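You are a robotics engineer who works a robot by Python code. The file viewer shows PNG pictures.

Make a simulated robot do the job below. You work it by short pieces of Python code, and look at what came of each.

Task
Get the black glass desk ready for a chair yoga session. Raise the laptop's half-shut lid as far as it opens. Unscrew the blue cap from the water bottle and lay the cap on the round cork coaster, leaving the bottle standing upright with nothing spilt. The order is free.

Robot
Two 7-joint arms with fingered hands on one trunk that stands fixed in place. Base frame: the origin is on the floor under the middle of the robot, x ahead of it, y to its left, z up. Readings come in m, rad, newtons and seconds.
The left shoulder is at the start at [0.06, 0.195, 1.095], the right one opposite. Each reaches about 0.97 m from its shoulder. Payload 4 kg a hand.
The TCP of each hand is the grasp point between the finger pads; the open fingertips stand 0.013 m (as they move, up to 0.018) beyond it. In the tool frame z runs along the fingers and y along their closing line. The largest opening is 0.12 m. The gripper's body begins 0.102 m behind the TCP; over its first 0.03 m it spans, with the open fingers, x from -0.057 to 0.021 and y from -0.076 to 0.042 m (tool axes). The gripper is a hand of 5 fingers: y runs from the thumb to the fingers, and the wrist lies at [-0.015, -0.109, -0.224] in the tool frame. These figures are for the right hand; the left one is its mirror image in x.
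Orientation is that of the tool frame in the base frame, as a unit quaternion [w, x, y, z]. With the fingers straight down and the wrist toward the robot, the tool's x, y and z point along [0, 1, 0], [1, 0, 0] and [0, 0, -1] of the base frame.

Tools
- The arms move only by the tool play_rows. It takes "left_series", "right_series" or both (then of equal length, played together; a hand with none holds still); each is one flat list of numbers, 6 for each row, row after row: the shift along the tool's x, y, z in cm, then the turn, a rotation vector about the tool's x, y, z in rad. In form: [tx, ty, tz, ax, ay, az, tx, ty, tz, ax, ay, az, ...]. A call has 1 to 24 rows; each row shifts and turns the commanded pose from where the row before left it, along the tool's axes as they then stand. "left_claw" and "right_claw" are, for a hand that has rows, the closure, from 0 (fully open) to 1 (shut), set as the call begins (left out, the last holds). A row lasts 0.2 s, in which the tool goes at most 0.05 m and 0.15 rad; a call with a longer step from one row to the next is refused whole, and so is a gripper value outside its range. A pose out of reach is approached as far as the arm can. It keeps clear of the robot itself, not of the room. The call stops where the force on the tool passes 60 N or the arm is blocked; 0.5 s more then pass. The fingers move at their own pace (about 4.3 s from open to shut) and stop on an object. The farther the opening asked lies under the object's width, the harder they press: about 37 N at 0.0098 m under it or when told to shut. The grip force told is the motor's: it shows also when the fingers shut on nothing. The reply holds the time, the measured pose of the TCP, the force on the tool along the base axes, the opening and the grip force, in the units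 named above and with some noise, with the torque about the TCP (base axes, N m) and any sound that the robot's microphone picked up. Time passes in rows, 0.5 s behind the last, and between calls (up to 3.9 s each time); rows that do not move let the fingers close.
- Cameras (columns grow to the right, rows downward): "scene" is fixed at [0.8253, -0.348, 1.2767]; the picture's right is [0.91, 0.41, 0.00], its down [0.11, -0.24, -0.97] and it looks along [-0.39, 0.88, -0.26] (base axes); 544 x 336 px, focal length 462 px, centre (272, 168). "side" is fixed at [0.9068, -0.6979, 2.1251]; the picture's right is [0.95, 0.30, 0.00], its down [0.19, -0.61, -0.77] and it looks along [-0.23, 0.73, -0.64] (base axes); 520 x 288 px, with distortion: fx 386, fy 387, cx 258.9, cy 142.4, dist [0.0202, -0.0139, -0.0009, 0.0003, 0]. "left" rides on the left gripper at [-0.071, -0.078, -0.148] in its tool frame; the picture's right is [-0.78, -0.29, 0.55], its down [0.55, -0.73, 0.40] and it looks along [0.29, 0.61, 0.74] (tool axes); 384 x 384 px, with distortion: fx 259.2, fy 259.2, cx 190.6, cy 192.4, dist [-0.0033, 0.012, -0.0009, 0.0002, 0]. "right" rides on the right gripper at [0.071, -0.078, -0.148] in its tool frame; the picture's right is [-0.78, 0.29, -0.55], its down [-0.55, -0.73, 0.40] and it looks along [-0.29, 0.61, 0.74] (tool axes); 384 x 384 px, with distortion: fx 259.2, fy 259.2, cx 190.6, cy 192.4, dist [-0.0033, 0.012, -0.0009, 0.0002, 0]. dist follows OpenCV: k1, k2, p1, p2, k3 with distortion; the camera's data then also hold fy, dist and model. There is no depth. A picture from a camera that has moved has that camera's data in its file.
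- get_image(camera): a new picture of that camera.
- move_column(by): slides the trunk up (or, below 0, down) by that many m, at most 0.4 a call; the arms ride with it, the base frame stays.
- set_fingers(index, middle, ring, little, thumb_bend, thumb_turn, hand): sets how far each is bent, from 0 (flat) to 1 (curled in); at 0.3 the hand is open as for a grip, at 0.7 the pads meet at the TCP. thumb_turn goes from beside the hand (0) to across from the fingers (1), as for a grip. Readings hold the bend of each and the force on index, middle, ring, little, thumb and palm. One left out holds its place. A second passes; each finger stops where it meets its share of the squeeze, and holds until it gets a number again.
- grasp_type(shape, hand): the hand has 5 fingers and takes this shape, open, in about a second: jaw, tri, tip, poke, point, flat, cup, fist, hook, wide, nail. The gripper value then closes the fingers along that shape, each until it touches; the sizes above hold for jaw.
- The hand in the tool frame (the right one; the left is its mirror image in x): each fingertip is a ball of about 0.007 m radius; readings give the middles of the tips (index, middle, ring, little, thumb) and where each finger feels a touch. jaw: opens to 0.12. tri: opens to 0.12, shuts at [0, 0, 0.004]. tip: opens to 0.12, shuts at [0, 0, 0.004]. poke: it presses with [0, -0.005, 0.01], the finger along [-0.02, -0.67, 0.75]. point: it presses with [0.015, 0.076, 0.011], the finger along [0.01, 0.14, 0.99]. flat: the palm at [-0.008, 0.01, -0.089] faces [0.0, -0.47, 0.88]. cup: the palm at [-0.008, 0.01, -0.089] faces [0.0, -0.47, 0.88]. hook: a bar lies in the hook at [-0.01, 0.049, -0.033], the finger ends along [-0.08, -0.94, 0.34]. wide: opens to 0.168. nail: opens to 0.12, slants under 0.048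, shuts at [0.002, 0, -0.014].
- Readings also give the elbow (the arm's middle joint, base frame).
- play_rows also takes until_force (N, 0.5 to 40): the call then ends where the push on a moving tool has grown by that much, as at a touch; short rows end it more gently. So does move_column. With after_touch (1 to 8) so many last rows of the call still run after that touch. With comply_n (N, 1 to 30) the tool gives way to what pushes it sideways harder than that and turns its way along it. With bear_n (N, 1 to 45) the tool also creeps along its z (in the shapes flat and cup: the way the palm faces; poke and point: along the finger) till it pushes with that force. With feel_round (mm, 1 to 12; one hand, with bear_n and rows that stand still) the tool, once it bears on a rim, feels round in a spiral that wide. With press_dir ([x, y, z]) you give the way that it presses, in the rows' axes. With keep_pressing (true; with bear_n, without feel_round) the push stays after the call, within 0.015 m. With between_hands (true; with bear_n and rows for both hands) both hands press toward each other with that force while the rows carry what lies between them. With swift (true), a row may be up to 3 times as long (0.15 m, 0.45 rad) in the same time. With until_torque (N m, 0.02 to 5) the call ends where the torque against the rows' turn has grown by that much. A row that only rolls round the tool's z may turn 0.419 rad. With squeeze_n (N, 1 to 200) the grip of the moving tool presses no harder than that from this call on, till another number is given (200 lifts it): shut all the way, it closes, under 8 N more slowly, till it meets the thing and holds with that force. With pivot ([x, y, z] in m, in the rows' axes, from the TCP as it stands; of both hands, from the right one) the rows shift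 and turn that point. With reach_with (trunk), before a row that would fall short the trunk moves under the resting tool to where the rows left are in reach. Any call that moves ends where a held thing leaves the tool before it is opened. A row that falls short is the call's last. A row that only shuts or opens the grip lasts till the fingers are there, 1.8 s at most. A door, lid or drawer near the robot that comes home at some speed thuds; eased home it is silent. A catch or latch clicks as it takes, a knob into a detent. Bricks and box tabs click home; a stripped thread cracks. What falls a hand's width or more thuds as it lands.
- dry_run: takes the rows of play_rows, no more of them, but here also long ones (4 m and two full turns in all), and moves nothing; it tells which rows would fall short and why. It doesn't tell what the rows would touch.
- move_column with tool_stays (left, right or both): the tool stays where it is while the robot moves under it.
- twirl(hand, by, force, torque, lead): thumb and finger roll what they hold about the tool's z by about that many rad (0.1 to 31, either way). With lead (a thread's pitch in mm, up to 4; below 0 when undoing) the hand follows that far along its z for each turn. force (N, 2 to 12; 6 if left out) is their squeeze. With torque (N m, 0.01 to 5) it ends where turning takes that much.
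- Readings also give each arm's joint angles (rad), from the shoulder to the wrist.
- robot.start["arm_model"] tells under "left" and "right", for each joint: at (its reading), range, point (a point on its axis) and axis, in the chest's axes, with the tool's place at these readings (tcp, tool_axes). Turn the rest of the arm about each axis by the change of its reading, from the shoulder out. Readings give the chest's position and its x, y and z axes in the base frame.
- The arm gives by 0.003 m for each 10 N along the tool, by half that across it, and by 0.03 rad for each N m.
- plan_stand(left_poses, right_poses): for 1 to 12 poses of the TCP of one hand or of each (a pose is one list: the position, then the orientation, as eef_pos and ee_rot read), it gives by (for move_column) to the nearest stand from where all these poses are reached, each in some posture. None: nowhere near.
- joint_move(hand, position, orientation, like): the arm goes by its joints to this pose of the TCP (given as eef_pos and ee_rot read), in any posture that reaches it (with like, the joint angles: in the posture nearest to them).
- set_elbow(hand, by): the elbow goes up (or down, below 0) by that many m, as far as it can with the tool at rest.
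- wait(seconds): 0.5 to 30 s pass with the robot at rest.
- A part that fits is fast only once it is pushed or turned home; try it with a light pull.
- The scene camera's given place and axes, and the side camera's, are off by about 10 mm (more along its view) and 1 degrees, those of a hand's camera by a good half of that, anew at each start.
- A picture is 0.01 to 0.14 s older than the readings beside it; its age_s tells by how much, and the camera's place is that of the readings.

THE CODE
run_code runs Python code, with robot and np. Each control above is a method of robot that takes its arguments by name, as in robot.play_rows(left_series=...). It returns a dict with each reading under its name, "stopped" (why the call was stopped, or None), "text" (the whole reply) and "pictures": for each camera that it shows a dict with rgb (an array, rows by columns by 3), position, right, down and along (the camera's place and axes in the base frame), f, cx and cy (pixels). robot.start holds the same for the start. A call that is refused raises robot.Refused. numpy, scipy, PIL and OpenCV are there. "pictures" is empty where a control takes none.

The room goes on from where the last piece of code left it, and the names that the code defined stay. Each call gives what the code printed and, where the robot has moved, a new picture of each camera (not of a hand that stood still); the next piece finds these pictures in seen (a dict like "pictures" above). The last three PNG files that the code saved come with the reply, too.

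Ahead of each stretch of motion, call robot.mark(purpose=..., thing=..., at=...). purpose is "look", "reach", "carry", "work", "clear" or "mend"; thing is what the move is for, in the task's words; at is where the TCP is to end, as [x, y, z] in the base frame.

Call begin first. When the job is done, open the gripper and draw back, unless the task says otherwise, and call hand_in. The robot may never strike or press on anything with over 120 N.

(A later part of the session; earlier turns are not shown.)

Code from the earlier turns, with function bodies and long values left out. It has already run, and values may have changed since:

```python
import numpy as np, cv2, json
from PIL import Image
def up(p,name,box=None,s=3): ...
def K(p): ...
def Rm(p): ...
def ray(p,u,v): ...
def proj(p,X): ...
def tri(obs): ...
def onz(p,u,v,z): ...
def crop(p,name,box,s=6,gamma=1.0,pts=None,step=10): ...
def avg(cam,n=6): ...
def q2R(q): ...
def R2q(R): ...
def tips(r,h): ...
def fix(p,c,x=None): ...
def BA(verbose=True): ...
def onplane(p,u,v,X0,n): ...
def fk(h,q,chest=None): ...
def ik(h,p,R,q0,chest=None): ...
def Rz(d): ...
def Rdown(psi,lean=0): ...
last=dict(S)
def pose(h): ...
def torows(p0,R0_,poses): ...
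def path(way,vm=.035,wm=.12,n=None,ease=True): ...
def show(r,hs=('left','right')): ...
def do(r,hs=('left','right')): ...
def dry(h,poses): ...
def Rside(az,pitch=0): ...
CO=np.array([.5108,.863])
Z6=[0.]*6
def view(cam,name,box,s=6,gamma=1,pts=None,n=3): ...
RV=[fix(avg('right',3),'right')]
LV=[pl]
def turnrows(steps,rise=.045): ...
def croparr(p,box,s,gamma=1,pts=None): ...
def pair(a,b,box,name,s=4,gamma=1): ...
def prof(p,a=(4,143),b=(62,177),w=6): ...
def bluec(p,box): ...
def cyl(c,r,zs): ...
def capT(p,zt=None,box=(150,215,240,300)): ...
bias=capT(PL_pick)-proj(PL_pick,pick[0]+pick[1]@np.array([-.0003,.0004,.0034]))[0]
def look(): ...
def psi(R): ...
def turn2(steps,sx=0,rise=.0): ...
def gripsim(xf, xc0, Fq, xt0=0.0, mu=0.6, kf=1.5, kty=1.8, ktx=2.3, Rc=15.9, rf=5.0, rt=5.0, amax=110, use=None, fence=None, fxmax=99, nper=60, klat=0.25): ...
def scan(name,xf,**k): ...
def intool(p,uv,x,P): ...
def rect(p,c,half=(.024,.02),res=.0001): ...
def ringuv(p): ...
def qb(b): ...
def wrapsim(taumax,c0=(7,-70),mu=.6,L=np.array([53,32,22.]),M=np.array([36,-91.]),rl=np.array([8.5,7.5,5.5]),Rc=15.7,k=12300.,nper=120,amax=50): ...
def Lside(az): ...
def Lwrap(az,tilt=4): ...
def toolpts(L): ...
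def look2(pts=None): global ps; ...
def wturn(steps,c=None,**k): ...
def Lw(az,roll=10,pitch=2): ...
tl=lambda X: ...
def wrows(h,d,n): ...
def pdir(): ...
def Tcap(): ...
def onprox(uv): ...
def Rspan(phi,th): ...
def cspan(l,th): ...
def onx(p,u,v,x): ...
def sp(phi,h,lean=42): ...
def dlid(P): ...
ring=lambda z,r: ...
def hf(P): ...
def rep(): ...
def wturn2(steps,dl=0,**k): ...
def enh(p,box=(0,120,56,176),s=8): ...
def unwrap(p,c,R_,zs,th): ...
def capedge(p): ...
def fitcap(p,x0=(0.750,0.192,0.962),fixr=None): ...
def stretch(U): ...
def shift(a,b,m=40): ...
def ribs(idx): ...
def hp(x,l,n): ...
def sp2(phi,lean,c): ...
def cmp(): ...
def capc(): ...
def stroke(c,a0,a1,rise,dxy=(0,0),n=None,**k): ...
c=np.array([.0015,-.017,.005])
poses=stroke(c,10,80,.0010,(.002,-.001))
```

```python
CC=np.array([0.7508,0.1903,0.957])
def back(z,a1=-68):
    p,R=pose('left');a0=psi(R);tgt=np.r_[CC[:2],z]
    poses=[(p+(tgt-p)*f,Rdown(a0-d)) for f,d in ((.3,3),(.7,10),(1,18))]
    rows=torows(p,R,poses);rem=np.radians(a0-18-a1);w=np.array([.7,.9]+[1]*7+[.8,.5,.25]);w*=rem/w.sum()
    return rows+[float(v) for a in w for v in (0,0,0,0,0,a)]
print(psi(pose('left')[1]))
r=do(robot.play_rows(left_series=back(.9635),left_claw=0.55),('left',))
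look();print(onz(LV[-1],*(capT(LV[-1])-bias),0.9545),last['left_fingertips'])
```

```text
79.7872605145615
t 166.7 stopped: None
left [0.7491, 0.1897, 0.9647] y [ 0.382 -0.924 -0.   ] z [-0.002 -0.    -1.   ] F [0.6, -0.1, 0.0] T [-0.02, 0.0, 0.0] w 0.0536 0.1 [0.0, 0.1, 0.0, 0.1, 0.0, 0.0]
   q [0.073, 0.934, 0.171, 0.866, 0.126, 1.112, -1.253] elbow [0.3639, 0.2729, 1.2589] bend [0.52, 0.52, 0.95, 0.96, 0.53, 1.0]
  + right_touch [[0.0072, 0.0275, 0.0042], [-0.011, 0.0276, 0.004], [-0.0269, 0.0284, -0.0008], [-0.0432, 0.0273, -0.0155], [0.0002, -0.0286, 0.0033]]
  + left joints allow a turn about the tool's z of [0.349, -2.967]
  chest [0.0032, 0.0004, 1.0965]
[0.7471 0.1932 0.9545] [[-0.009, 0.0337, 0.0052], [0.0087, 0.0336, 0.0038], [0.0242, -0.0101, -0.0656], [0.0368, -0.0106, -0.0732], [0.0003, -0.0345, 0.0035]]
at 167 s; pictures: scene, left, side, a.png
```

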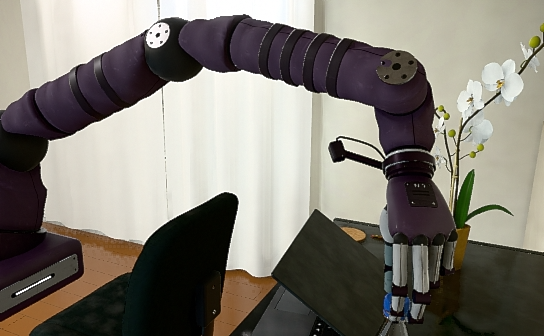

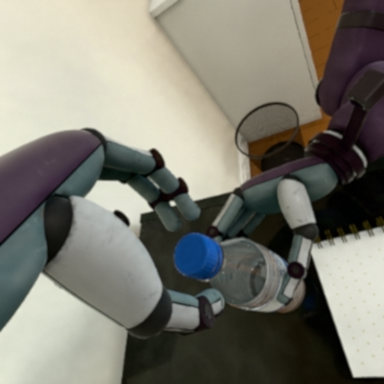

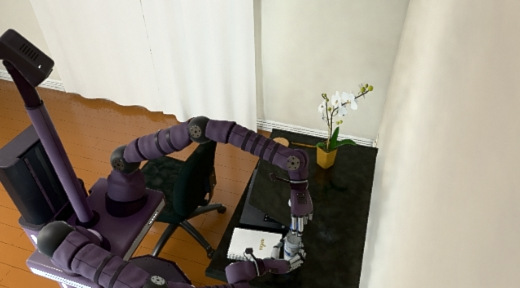

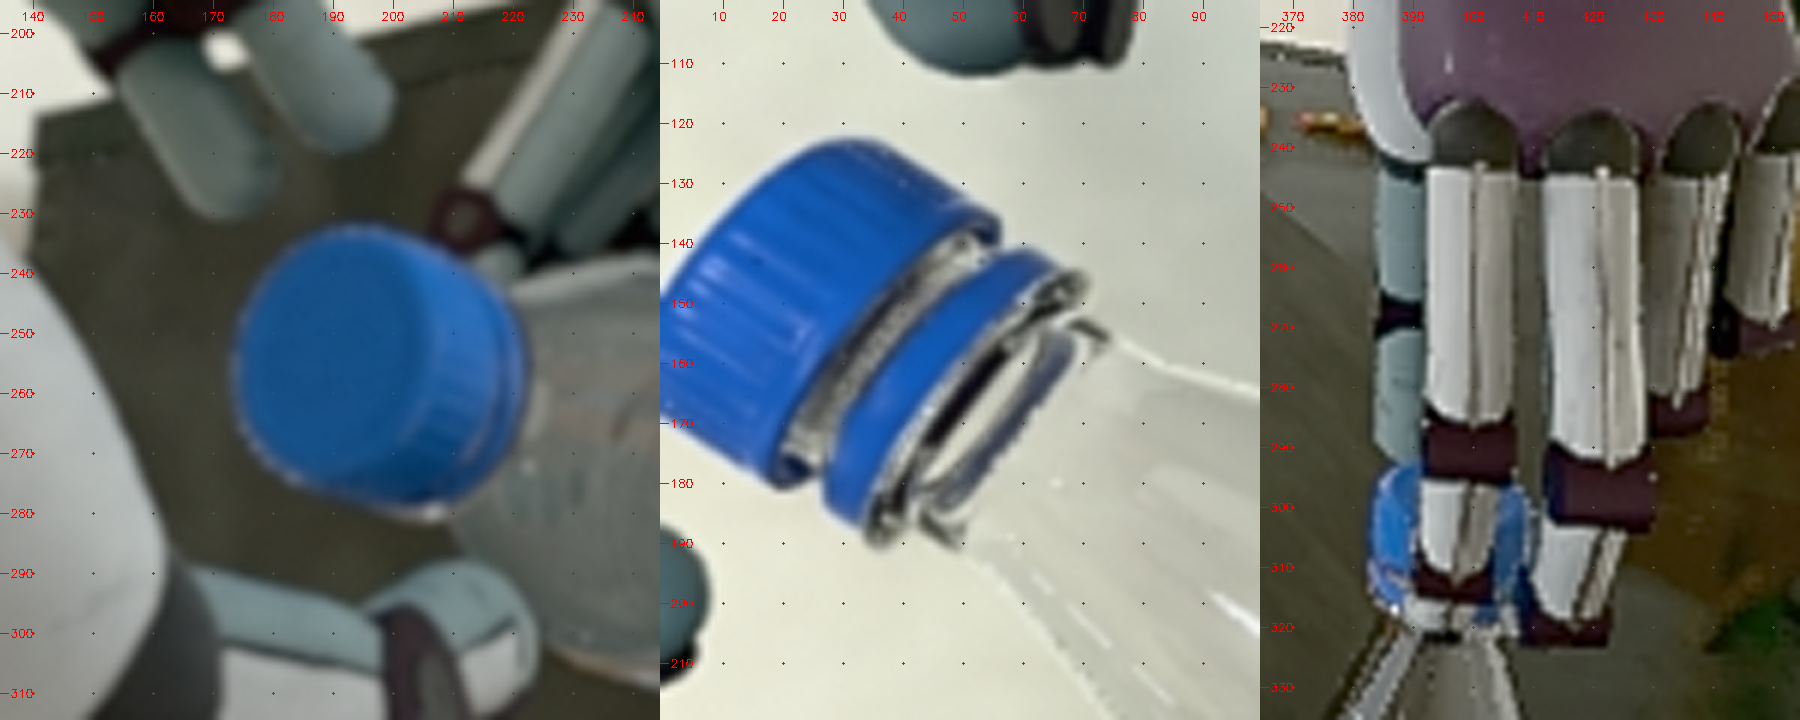

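```python
r=do(robot.play_rows(left_series=wrows('left',[0,.001,-.001],2)+Z6*4,left_claw=1,squeeze_n=15))
c=capc();print(last['left_fingertips']);look();print(prof(RV[-1]))
```

```text
t 170.0 stopped: None
left [0.7493, 0.1906, 0.963] y [ 0.382 -0.924 -0.001] z [-0.004 -0.001 -1.   ] F [-0.9, -0.9, 0.6] T [-0.04, 0.01, -0.01] w 0.0234 12.1 [7.6, 5.8, 0.0, 0.0, 12.2, 0.0]
   q [0.075, 0.935, 0.171, 0.862, 0.126, 1.112, -1.253] elbow [0.3632, 0.2732, 1.2572] bend [0.63, 0.63, 1.0, 1.0, 0.61, 1.0]
right [0.7491, 0.1936, 0.8438] y [ 0.954 -0.297  0.029] z [0.298 0.955 0.001] F [-0.2, 1.2, 1.1] T [0.0, 0.04, -0.02] w 0.0391 36.3 [19.9, 8.6, 3.9, 2.9, 38.4, 0.1]
   q [0.229, 1.644, 0.548, 1.087, 2.162, 0.724, -1.894] elbow [0.4066, -0.2309, 1.0218] bend [0.53, 0.53, 0.53, 0.56, 0.6, 1.0]
  + left_mean force [-0.02, -1.07, 0.5]
  + left_touch [[-0.0077, 0.013, 0.0051], [0.0072, 0.0144, 0.0033], None, None, [0.0001, -0.017, 0.0028]]
  + right_mean force [-1.17, 0.87, 1.14]
  + right_touch [[0.0072, 0.0273, 0.0038], [-0.0109, 0.0287, 0.0045], [-0.0273, 0.0292, -0.0008], [-0.0421, 0.0269, -0.015], [0.0001, -0.0278, 0.0026]]
  + left joints allow a turn about the tool's z of [0.349, -2.967]
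  chest [0.0032, 0.0004, 1.0965]
cap in tool [ 0.0009 -0.0005  0.0037] world [0.7499 0.1914 0.9593]
[[-0.0103, 0.017, 0.0042], [0.0096, 0.0177, 0.0041], [0.0238, -0.006, -0.0781], [0.0373, -0.007, -0.0834], [-0.0002, -0.0218, 0.0038]]
[29.4 36.5 46.6]
at 170 s; pictures: scene, left, side, a.png
```

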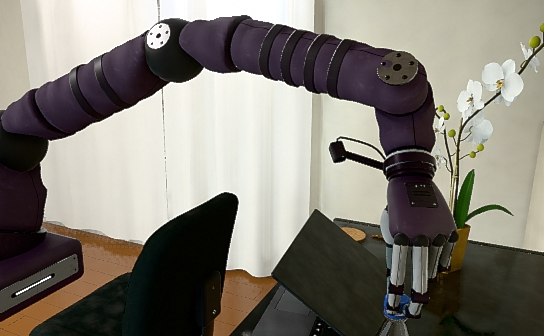

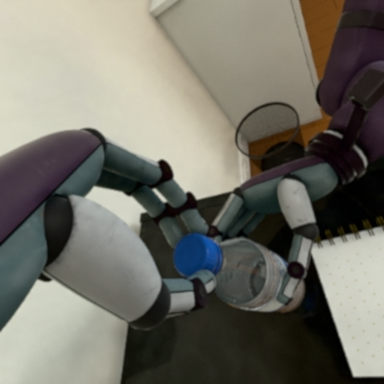

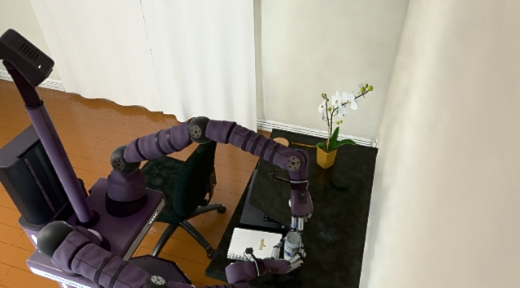

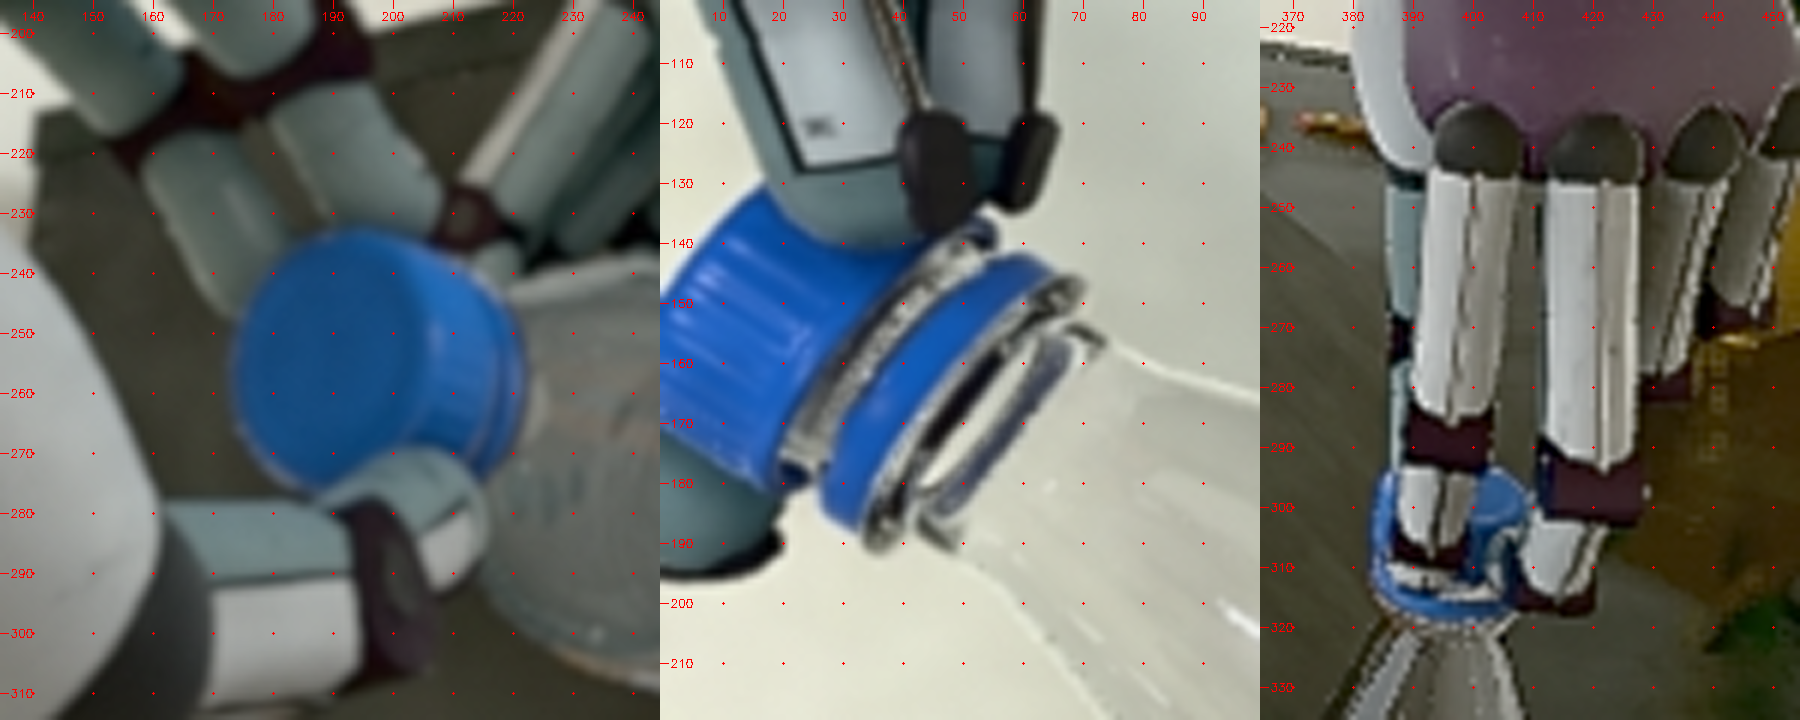

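```python
c=np.array([.0003,-.0007,.004])
poses=stroke(c,-68,80,.0035,(0,-.0005))
robot.mark(purpose='work',thing='blue cap',at=poses[-1][0].tolist())
r=do(robot.play_rows(left_series=torows(*pose('left'),poses)))
c2=capc();print(last['left_fingertips']);look();print(prof(RV[-1]))
```

```text
t 175.4 stopped: None
left [0.7488, 0.1923, 0.9664] y [0.167 0.986 0.001] z [ 0.008 -0.001 -1.   ] F [0.0, -1.4, 0.9] T [-0.02, 0.03, 0.0] w 0.022 15.2 [7.8, 6.2, 0.1, 0.0, 14.1, 0.1]
   q [-0.675, 1.422, -1.248, 0.887, 0.237, 1.241, 1.48] elbow [0.3549, 0.0258, 1.2002] bend [0.63, 0.63, 1.0, 1.0, 0.62, 1.0]
right [0.7488, 0.1934, 0.8449] y [ 0.954 -0.298  0.031] z [0.298 0.955 0.004] F [0.4, 0.9, 1.7] T [0.01, -0.1, -0.01] w 0.0389 36.8 [19.0, 9.0, 5.0, 2.8, 37.9, 0.1]
   q [0.229, 1.644, 0.548, 1.086, 2.161, 0.726, -1.894] elbow [0.4066, -0.2309, 1.0218] bend [0.53, 0.53, 0.53, 0.56, 0.6, 1.0]
  + left_touch [[-0.0077, 0.0128, 0.0051], [0.0062, 0.0144, 0.0039], None, None, [0.0004, -0.0156, 0.0025]]
  + right_touch [[0.0063, 0.0282, 0.0044], [-0.0113, 0.0284, 0.004], [-0.0279, 0.0291, -0.0006], [-0.0415, 0.0273, -0.0154], [-0.0003, -0.0289, 0.0028]]
  + left joints allow a turn about the tool's z of [2.793, -0.349]
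  chest [0.0033, -0.0006, 1.095]
cap in tool [ 0.0009 -0.0002  0.0038] world [0.7479 0.1923 0.9626]
[[-0.0103, 0.017, 0.0042], [0.0092, 0.018, 0.0042], [0.0238, -0.006, -0.0781], [0.0373, -0.007, -0.0834], [-0.0007, -0.0213, 0.0047]]
[21.7 37.4 47.2]
at 175 s; pictures: scene, left, side, a.png
```

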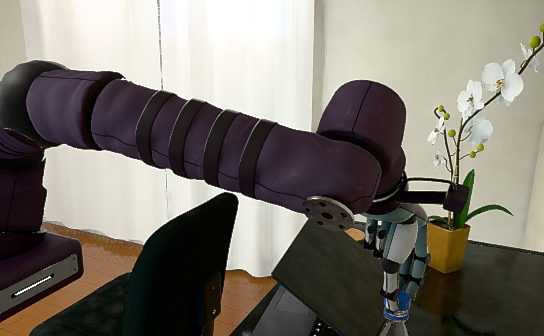

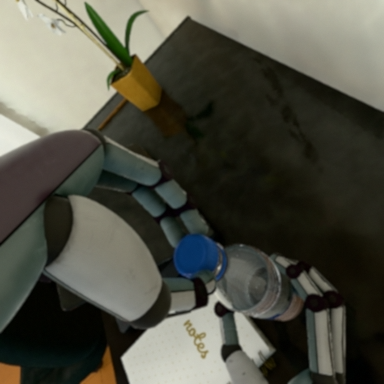

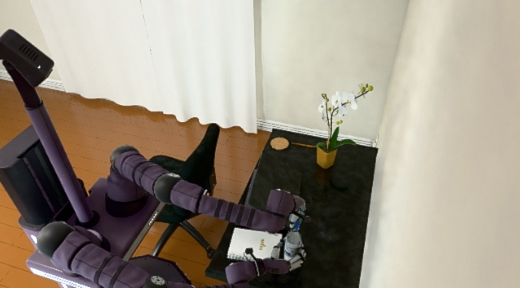

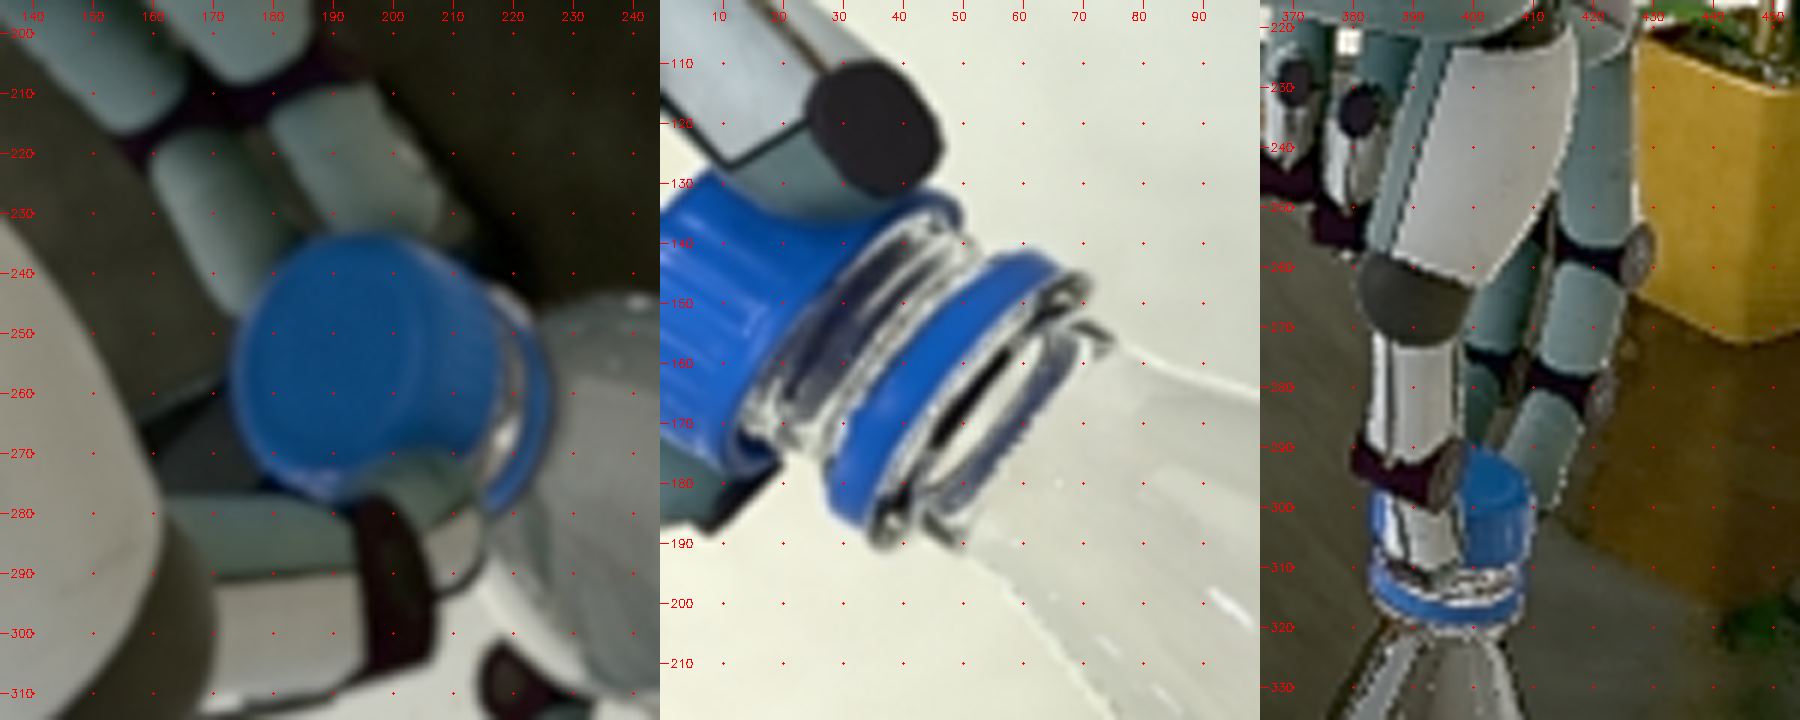

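```python
robot.mark(purpose='carry',thing='blue cap',at=[CO[0],CO[1],0.765])
r=do(robot.play_rows(left_series=wrows('left',[0,0,.024],5),until_force=4))
look()
p,R=pose('left');print(CO)
G=np.array([CO[0]-.003,CO[1]-.005,0])
wayc=path([(p,R),(np.array([.735,.235,1.01]),Rdown(78)),(np.array([.62,.55,1.0]),Rdown(68)),(np.array([.53,.79,.93]),Rdown(61)),(G+[0,0,.84],Rdown(60)),(G+[0,0,.795],Rdown(60))],vm=.04)
print(len(wayc),np.abs(np.linalg.norm(np.reshape(torows(p,R,wayc),(-1,6))[:,:3],axis=1)).max())
dry('left',wayc[::2]+[(G+[0,0,.762],Rdown(60))])
```

```text
t 176.9 stopped: None
left [0.7508, 0.1934, 0.991] y [0.169 0.986 0.003] z [ 0.01   0.001 -1.   ] F [-0.7, -0.1, 0.4] T [0.0, -0.01, 0.01] w 0.022 15.0 [7.8, 7.0, 0.1, 0.0, 14.0, 0.0]
   q [-0.668, 1.393, -1.25, 0.852, 0.22, 1.283, 1.47] elbow [0.3551, 0.0365, 1.2093] bend [0.63, 0.63, 1.0, 1.0, 0.61, 1.0]
right [0.7488, 0.1929, 0.8448] y [ 0.954 -0.298  0.031] z [0.298 0.955 0.004] F [0.6, -0.2, 0.9] T [-0.02, -0.06, -0.06] w 0.0389 36.5 [18.6, 9.0, 5.2, 2.8, 37.7, 0.1]
   q [0.229, 1.644, 0.548, 1.086, 2.161, 0.726, -1.894] elbow [0.4066, -0.2309, 1.0218] bend [0.53, 0.53, 0.53, 0.56, 0.6, 1.0]
  + left_touch [[-0.0078, 0.0134, 0.0059], [0.0058, 0.0142, 0.0041], None, None, [0.0001, -0.0158, 0.0033]]
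  + right_touch [[0.0058, 0.0276, 0.0046], [-0.0111, 0.0275, 0.0044], [-0.0283, 0.0288, -0.0004], [-0.042, 0.0269, -0.0151], [-0.0002, -0.0283, 0.0032]]
  + left joints allow a turn about the tool's z of [2.793, -0.349]
  chest [0.0033, -0.0006, 1.095]
[0.5108 0.863 ]
23 4.258696539743933
every row is in reach
left fingertips at the last pose, as now bent (base frame): [[0.522, 0.866, 0.756], [0.506, 0.876, 0.757], [0.482, 0.863, 0.839], [0.469, 0.869, 0.845], [0.495, 0.838, 0.757]]
at 177 s; pictures: scene, left, side, a.png
```

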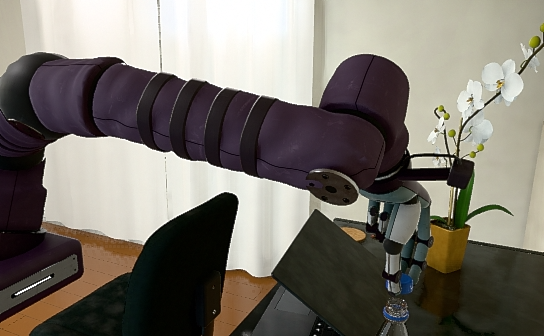

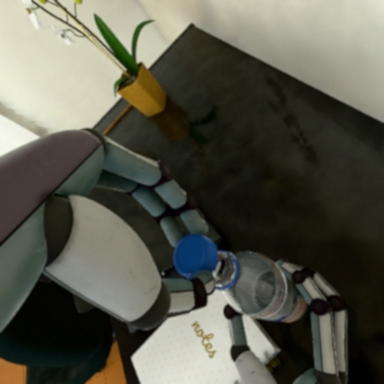

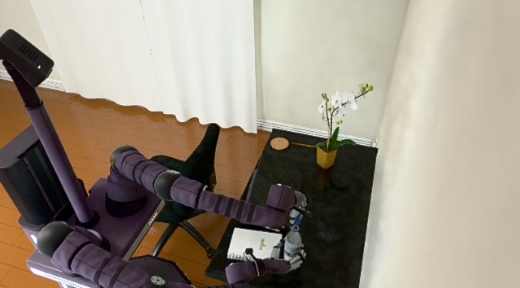

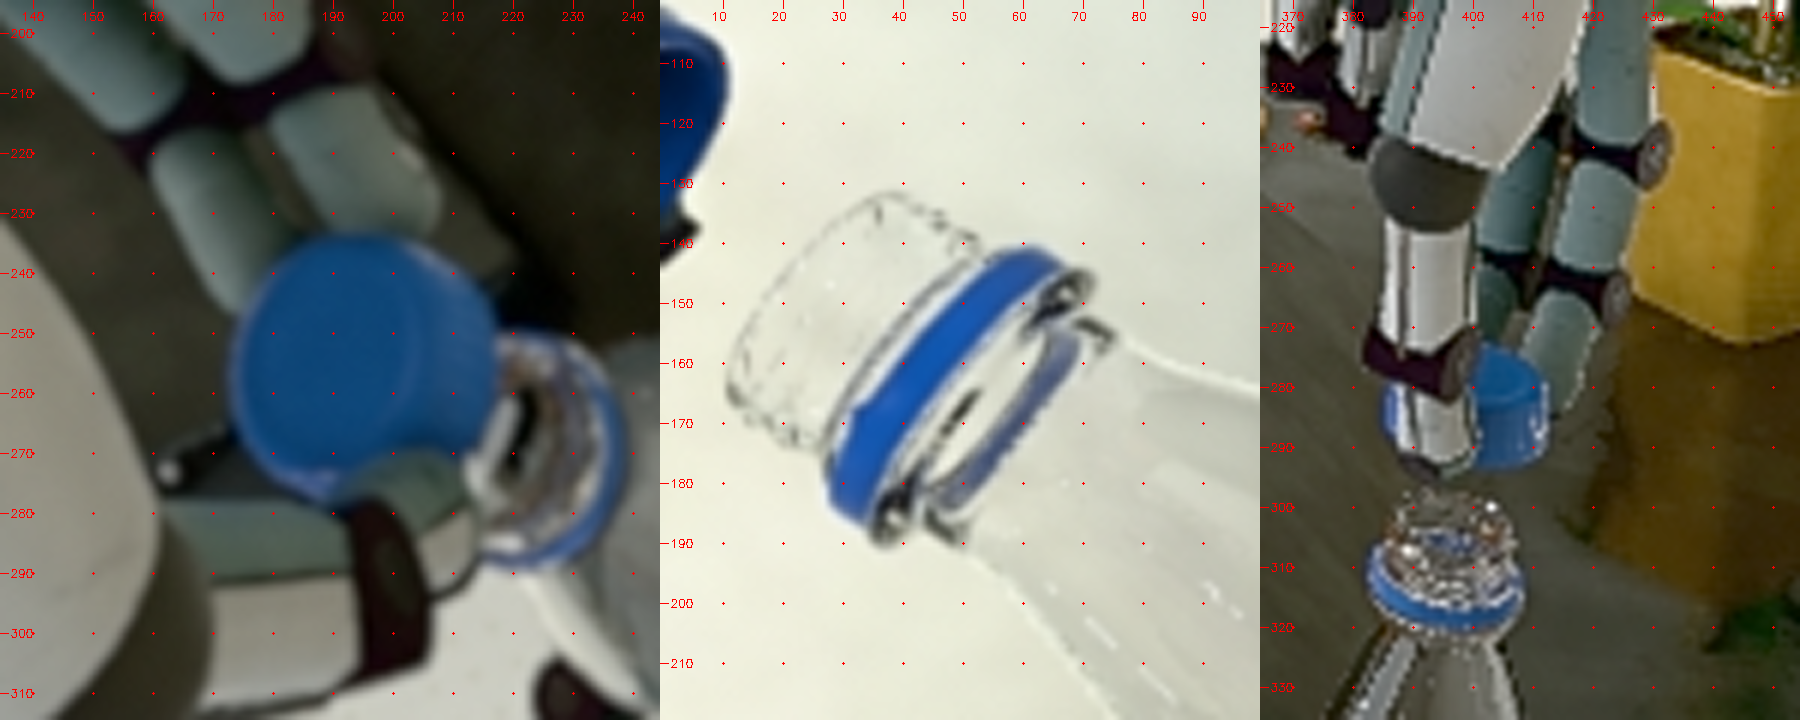

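```python
wayc=path([(p,R),(np.array([.735,.235,1.01]),Rdown(78)),(np.array([.62,.55,1.0]),Rdown(68)),(np.array([.53,.79,.92]),Rdown(61)),(G+[0,0,.81],Rdown(60))],vm=.04)
print(len(wayc))
r=do(robot.play_rows(left_series=torows(p,R,wayc)))
LV.append(fix(avg('left',3),'left'));ps=fix(avg('scene',4),'scene');pside=fix(avg('side',4),'side')
t=np.linspace(0,6.283,24);circ=np.c_[CO[0]+.05*np.cos(t),CO[1]+.05*np.sin(t),0*t+.752];dn=np.r_[pose('left')[0][:2],.752][None]
Image.fromarray(np.hstack([croparr(LV[-1],(120,170,320,370),4,.8,proj(LV[-1],np.vstack([circ,dn]))),croparr(ps,(290,160,390,260),8,.7,proj(ps,np.vstack([circ,dn])))])).save('a.png')
```

```text
22
t 182.8 stopped: None
left [0.5046, 0.8557, 0.8067] y [0.495 0.869 0.003] z [-0.001  0.004 -1.   ] F [-1.0, 0.0, -0.3] T [-0.02, 0.01, 0.03] w 0.0233 14.9 [8.3, 6.5, 0.0, 0.0, 14.0, 0.0]
   q [0.696, 1.091, -0.567, 0.696, 0.244, 0.497, 0.101] elbow [0.2993, 0.4531, 1.1452] bend [0.63, 0.63, 1.0, 1.0, 0.61, 1.0]
right [0.7487, 0.1939, 0.8448] y [ 0.954 -0.298  0.032] z [0.298 0.954 0.001] F [0.0, -0.9, 2.3] T [-0.02, -0.09, 0.02] w 0.0389 37.0 [18.7, 9.0, 5.2, 2.9, 37.5, 0.0]
   q [0.23, 1.642, 0.548, 1.086, 2.159, 0.726, -1.892] elbow [0.4041, -0.2336, 1.024] bend [0.53, 0.53, 0.53, 0.56, 0.6, 1.0]
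  + left_touch [[-0.0072, 0.013, 0.0046], [0.0073, 0.0138, 0.0039], None, None, [-0.0005, -0.0162, 0.0029]]
  + right_touch [[0.006, 0.0284, 0.0041], [-0.0101, 0.0281, 0.0047], [-0.0279, 0.0292, -0.0013], [-0.0424, 0.0267, -0.0148], [-0.0001, -0.0286, 0.0026]]
  + left joints allow a turn about the tool's z of [0.524, -0.698]
  chest [0.003, 0.002, 1.0957]
at 183 s; pictures: scene, left, side, a.png
```

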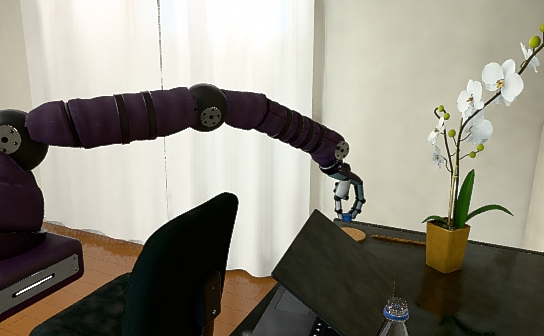

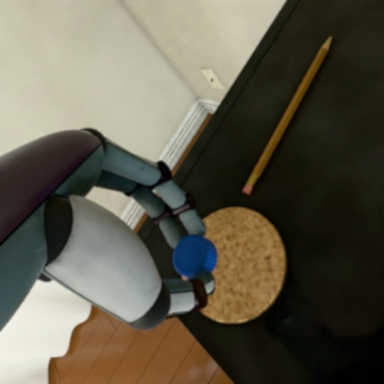

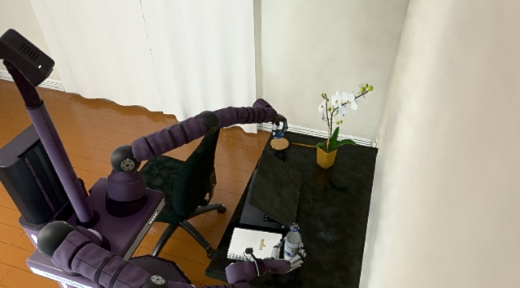

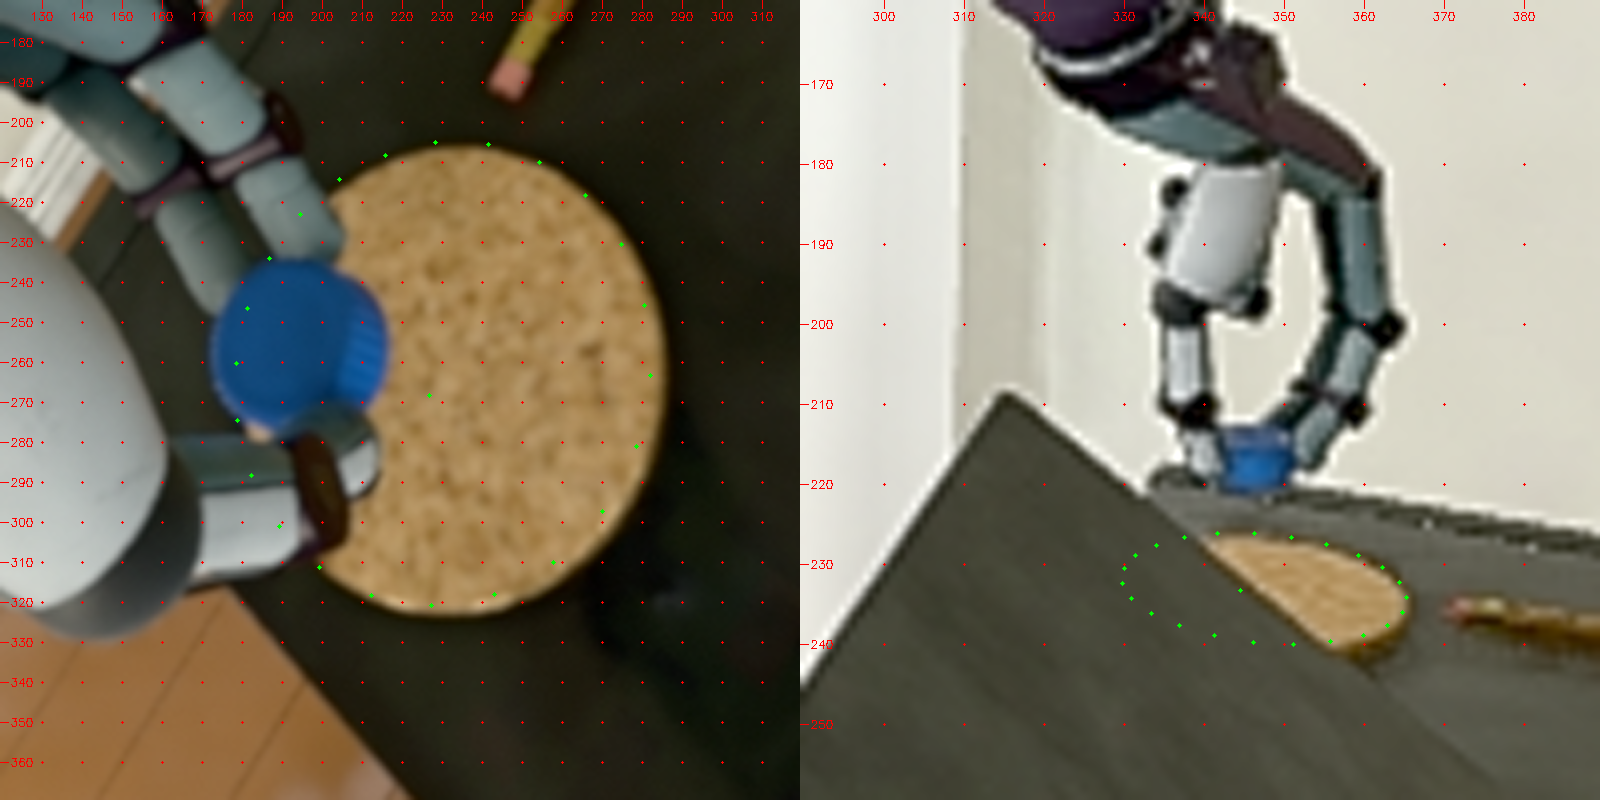

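```python
p,R=pose('left')
poses=[(p+(np.array([.509,.858,.771])-p)*f,R) for f in np.arange(1,8)/7]+[(np.array([.509,.858,z]),R) for z in (.769,.767,.7655,.764,.7625,.761)]
r=do(robot.play_rows(left_series=torows(p,R,poses),until_force=2.0),('left',))
print(last['left_fingertips'])
def lookc():
    global ps
    LV.append(fix(avg('left',3),'left'));ps=fix(avg('scene',4),'scene')
    Image.fromarray(np.hstack([croparr(LV[-1],(120,170,320,370),4,.8),croparr(ps,(290,160,390,260),8,.7)])).save('a.png')
lookc()
```

```text
t 186.1 stopped: None
left [0.5103, 0.8585, 0.7632] y [0.495 0.869 0.001] z [-0.003  0.003 -1.   ] F [1.0, 0.3, 0.9] T [-0.01, 0.02, 0.02] w 0.0227 15.3 [7.5, 6.6, 0.0, 0.0, 14.2, 0.0]
   q [0.749, 1.208, -0.545, 0.571, 0.22, 0.494, 0.141] elbow [0.2954, 0.4571, 1.1005] bend [0.63, 0.63, 1.0, 1.0, 0.62, 1.0]
  + left_touch [[-0.0072, 0.0131, 0.005], [0.0077, 0.0141, 0.0042], None, None, [0.001, -0.0169, 0.0035]]
  + right_touch [[0.0059, 0.0285, 0.0044], [-0.0114, 0.0289, 0.0042], [-0.0256, 0.0301, -0.0005], [-0.0415, 0.0266, -0.0152], [0.0, -0.0282, 0.003]]
  + left joints allow a turn about the tool's z of [0.349, -0.524]
  chest [0.003, 0.002, 1.0957]
[[-0.0088, 0.0165, 0.0047], [0.0093, 0.0177, 0.0038], [0.0238, -0.006, -0.0781], [0.0373, -0.007, -0.0834], [0.001, -0.0213, 0.0046]]
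at 186 s; pictures: scene, left, side, a.png
```

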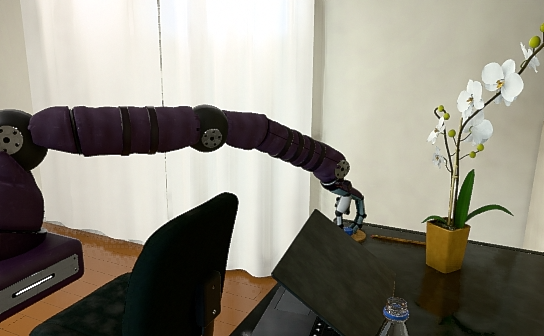

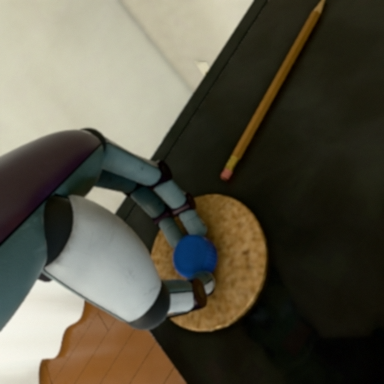

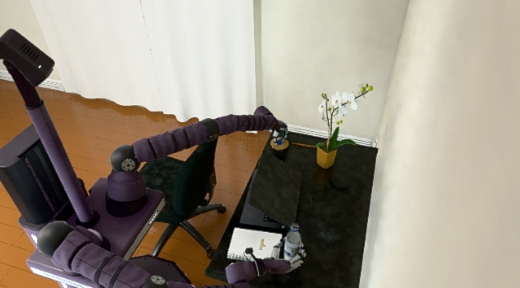

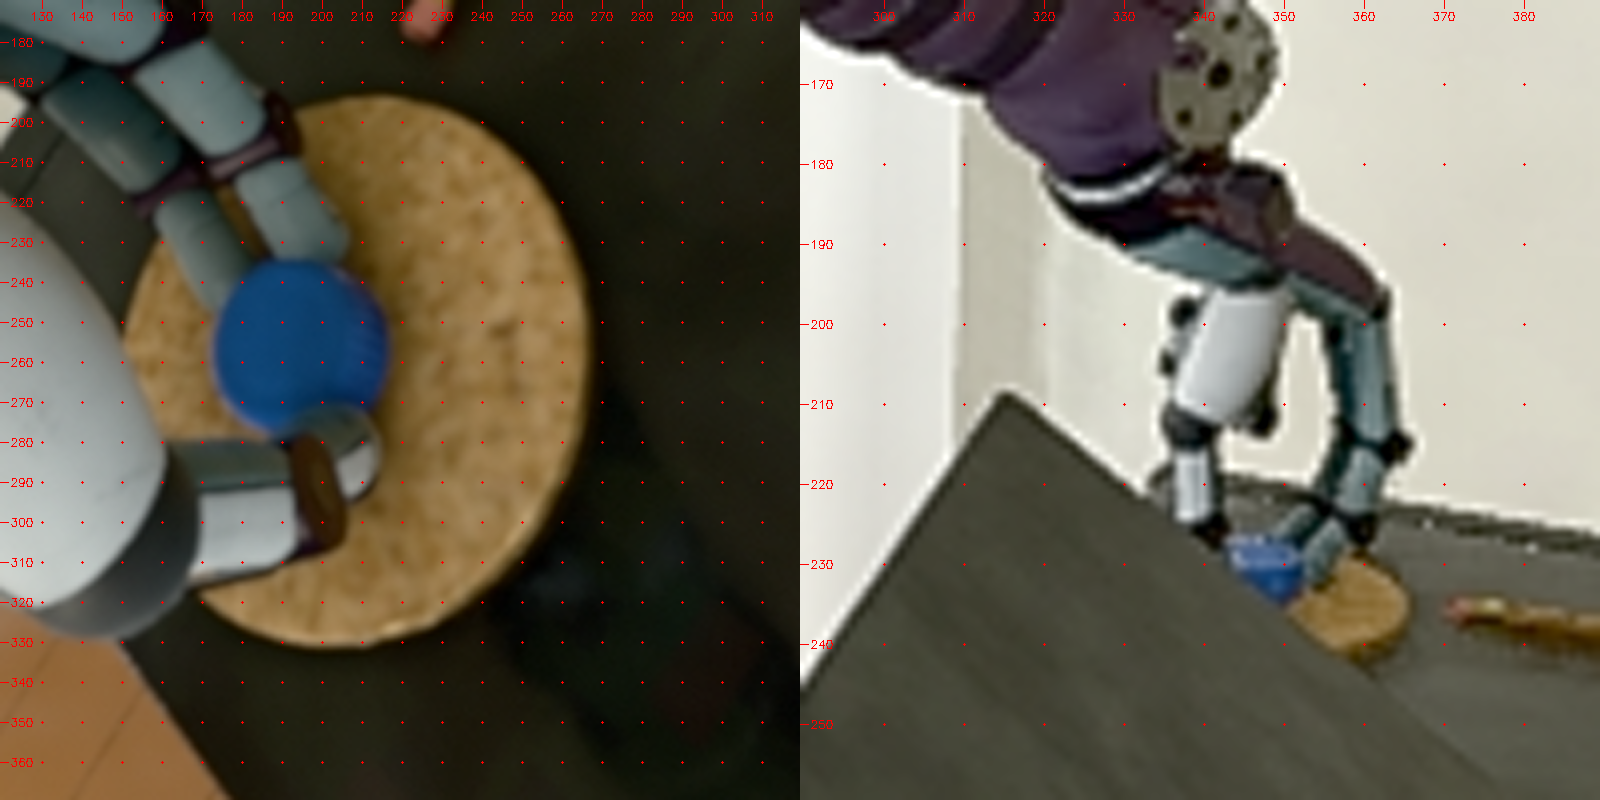

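```python
r=do(robot.play_rows(left_series=wrows('left',[0,0,-.006],6),until_force=1.5),('left',))
print(last['left_fingertips'])
```

```text
t 187.2 stopped: stopped in row 3 (left hand): the force on the tool changed by as much as was asked; the commanded pose now lies on the row's line, as far along as the tool got
left [0.5106, 0.8585, 0.7632] y [ 0.495  0.869 -0.002] z [-0.006  0.002 -1.   ] F [0.2, -0.1, 0.3] T [0.02, 0.0, 0.01] w 0.0227 14.6 [7.7, 6.6, 0.1, 0.0, 13.9, 0.1]
   q [0.75, 1.211, -0.543, 0.564, 0.216, 0.499, 0.143] elbow [0.2974, 0.4596, 1.1003] bend [0.63, 0.63, 1.0, 1.0, 0.62, 1.0]
  + left_touch [[-0.007, 0.0132, 0.005], [0.0073, 0.0137, 0.0037], None, None, [0.0009, -0.0158, 0.0035]]
  + right_touch [[0.0059, 0.0283, 0.0041], [-0.0114, 0.0277, 0.0038], [-0.0263, 0.0283, -0.0012], [-0.0422, 0.027, -0.0151], [0.0, -0.0278, 0.0033]]
  + left joints allow a turn about the tool's z of [0.349, -0.524]
  + stopped in row 3 (left hand) the force on the tool changed by as much as was asked; the commanded pose now lies on the row's line, as far along as the tool got
  chest [0.003, 0.002, 1.0956]
[[-0.0088, 0.0165, 0.0047], [0.0093, 0.0177, 0.0038], [0.0238, -0.006, -0.0781], [0.0373, -0.007, -0.0834], [0.001, -0.0213, 0.0046]]
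at 187 s; pictures: scene, side
```

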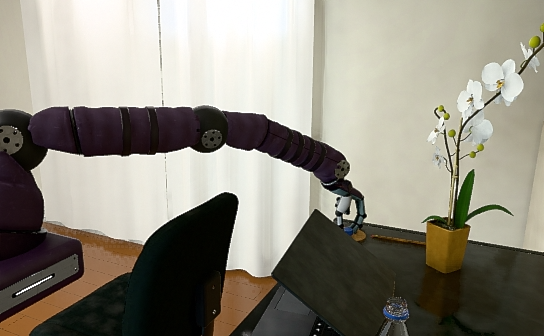

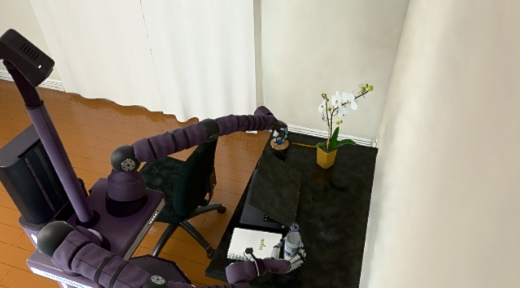

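```python
robot.mark(purpose='clear',thing='blue cap',at=[.5106,.8585,.81])
r=do(robot.play_rows(left_series=wrows('left',[0,0,.0015],6),left_claw=0.5),('left',))
print(last['left_fingertips'])
if max(last['left_finger forces'])<.5:
    r=do(robot.play_rows(left_series=wrows('left',[0,0,.008],1)+wrows('left',[0,0,.036],2)),('left',))
lookc()
```

```text
t 189.7 stopped: None
left [0.5101, 0.8591, 0.7654] y [0.495 0.869 0.001] z [-0.003  0.003 -1.   ] F [0.4, 0.8, -0.5] T [0.02, 0.0, -0.02] w 0.0602 0.1 [0.0, 0.0, 0.0, 0.0, 0.0, 0.0]
   q [0.747, 1.204, -0.545, 0.576, 0.22, 0.492, 0.14] elbow [0.2984, 0.4566, 1.1012] bend [0.49, 0.5, 0.95, 0.96, 0.5, 1.0]
  + right_touch [[0.0051, 0.0275, 0.0044], [-0.0104, 0.0278, 0.0038], [-0.0271, 0.0287, -0.0003], [-0.0418, 0.0268, -0.015], [0.0006, -0.0286, 0.0024]]
  + left joints allow a turn about the tool's z of [0.349, -0.524]
  chest [0.003, 0.002, 1.0957]
[[-0.008, 0.037, 0.0051], [0.0089, 0.037, 0.0048], [0.0246, -0.0106, -0.0665], [0.037, -0.01, -0.0734], [0.0007, -0.0394, 0.0039]]
t 191.0 stopped: None
left [0.5097, 0.8565, 0.8089] y [0.495 0.869 0.001] z [-0.003  0.003 -1.   ] F [0.0, 0.7, -0.2] T [0.02, 0.02, 0.0] w 0.0602 0.1 [0.1, 0.0, 0.1, 0.0, 0.0, 0.0]
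   q [0.709, 1.11, -0.557, 0.649, 0.22, 0.52, 0.124] elbow [0.2987, 0.4545, 1.1361] bend [0.49, 0.5, 0.95, 0.96, 0.5, 1.0]
  + right_touch [[0.0058, 0.0275, 0.0039], [-0.0112, 0.0281, 0.0041], [-0.0263, 0.0283, -0.0011], [-0.042, 0.027, -0.015], [0.0, -0.0281, 0.0027]]
  + left joints allow a turn about the tool's z of [0.349, -0.524]
  chest [0.003, 0.002, 1.0957]
at 191 s; pictures: scene, left, side, a.png
```

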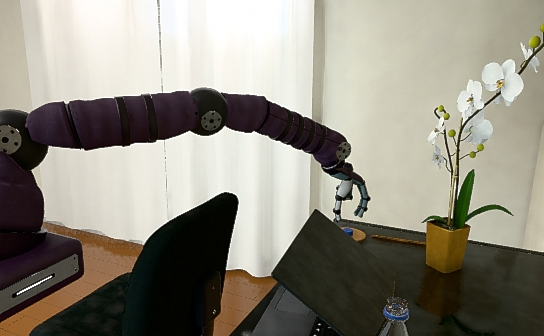

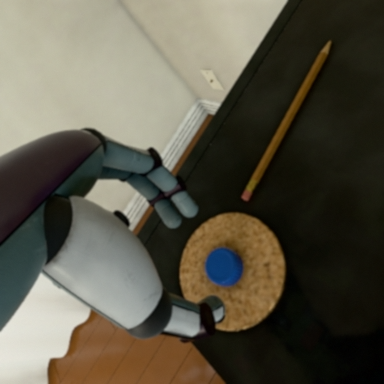

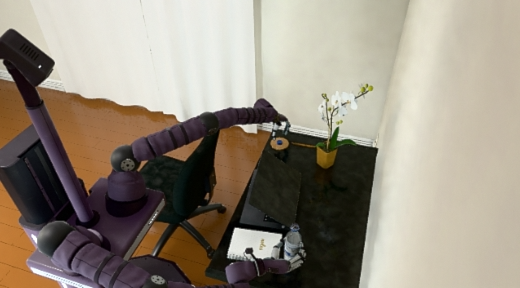

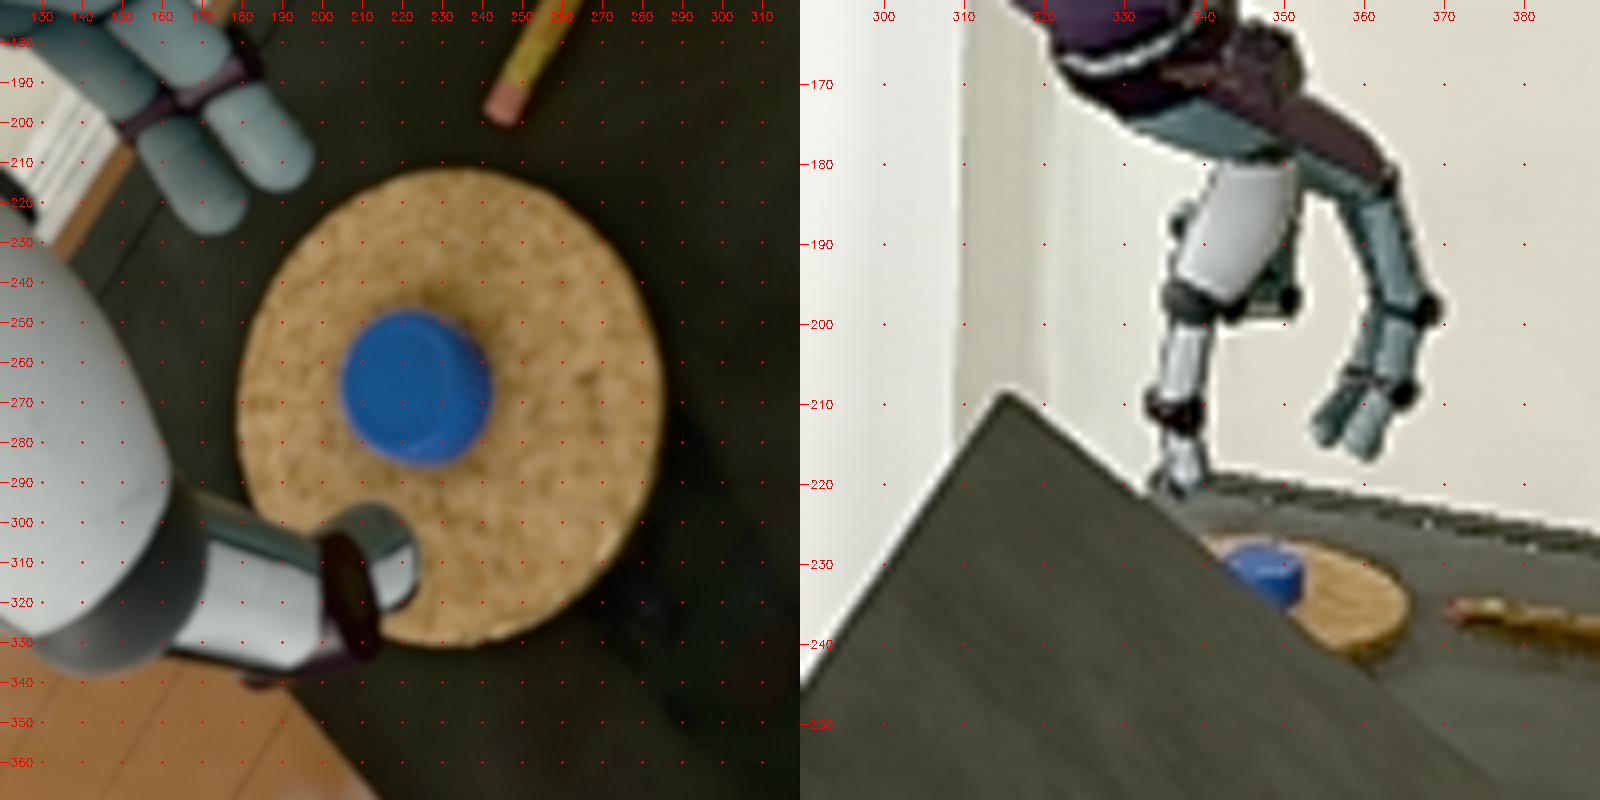

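```python
p,R=pose('left');NC=np.array([0.749,0.191])
wayb=path([(p,R),(np.array([.525,.80,.92]),Rdown(56)),(np.array([.63,.55,1.01]),Rdown(10)),(np.array([.732,.27,1.01]),Rdown(-48)),(np.r_[NC,.985],Rdown(-60))],vm=.041,wm=.13)
rows=np.reshape(torows(p,R,wayb),(-1,6));print(len(wayb),np.linalg.norm(rows[:,:3],axis=1).max(),np.linalg.norm(rows[:,3:],axis=1).max())
rr=robot.dry_run(left_series=rows.ravel().tolist());print(rr['text'])
if 'every row' in rr['text']:
    robot.mark(purpose='reach',thing='water bottle',at=[NC[0],NC[1],.9485])
    r=do(robot.play_rows(left_series=rows.ravel().tolist()))
    look()
```

```text
22 4.486546268646281 0.12922729134016284
every row is in reach
left fingertips at the last pose, as now bent (base frame): [[0.757, 0.156, 0.983], [0.772, 0.165, 0.983], [0.761, 0.213, 1.053], [0.772, 0.221, 1.06], [0.726, 0.226, 0.983]]
t 196.1 stopped: None
left [0.7452, 0.1908, 0.9885] y [ 0.495 -0.869  0.009] z [ 0.006 -0.007 -1.   ] F [0.6, 0.3, 0.1] T [-0.03, -0.02, 0.01] w 0.0604 0.0 [0.0, 0.0, 0.1, 0.1, 0.0, 0.0]
   q [0.07, 0.838, 0.18, 0.984, 0.096, 1.009, -1.117] elbow [0.3461, 0.2787, 1.2865] bend [0.5, 0.5, 0.95, 0.96, 0.5, 1.0]
right [0.7493, 0.1947, 0.8449] y [ 0.954 -0.298  0.031] z [0.298 0.955 0.004] F [-0.1, 0.8, 0.8] T [0.02, -0.12, 0.03] w 0.0389 37.1 [18.8, 9.0, 4.2, 2.7, 36.6, 0.0]
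   q [0.229, 1.642, 0.548, 1.087, 2.161, 0.728, -1.895] elbow [0.406, -0.2318, 1.0201] bend [0.53, 0.53, 0.53, 0.56, 0.6, 1.0]
  + right_touch [[0.0065, 0.028, 0.0045], [-0.0103, 0.0274, 0.0044], [-0.0284, 0.0293, -0.0008], [-0.0416, 0.0262, -0.0147], [-0.0001, -0.0284, 0.0029]]
  + left joints allow a turn about the tool's z of [0.349, -2.793]
  chest [0.0047, -0.0, 1.0959]
at 196 s; pictures: scene, left, side, a.png
```

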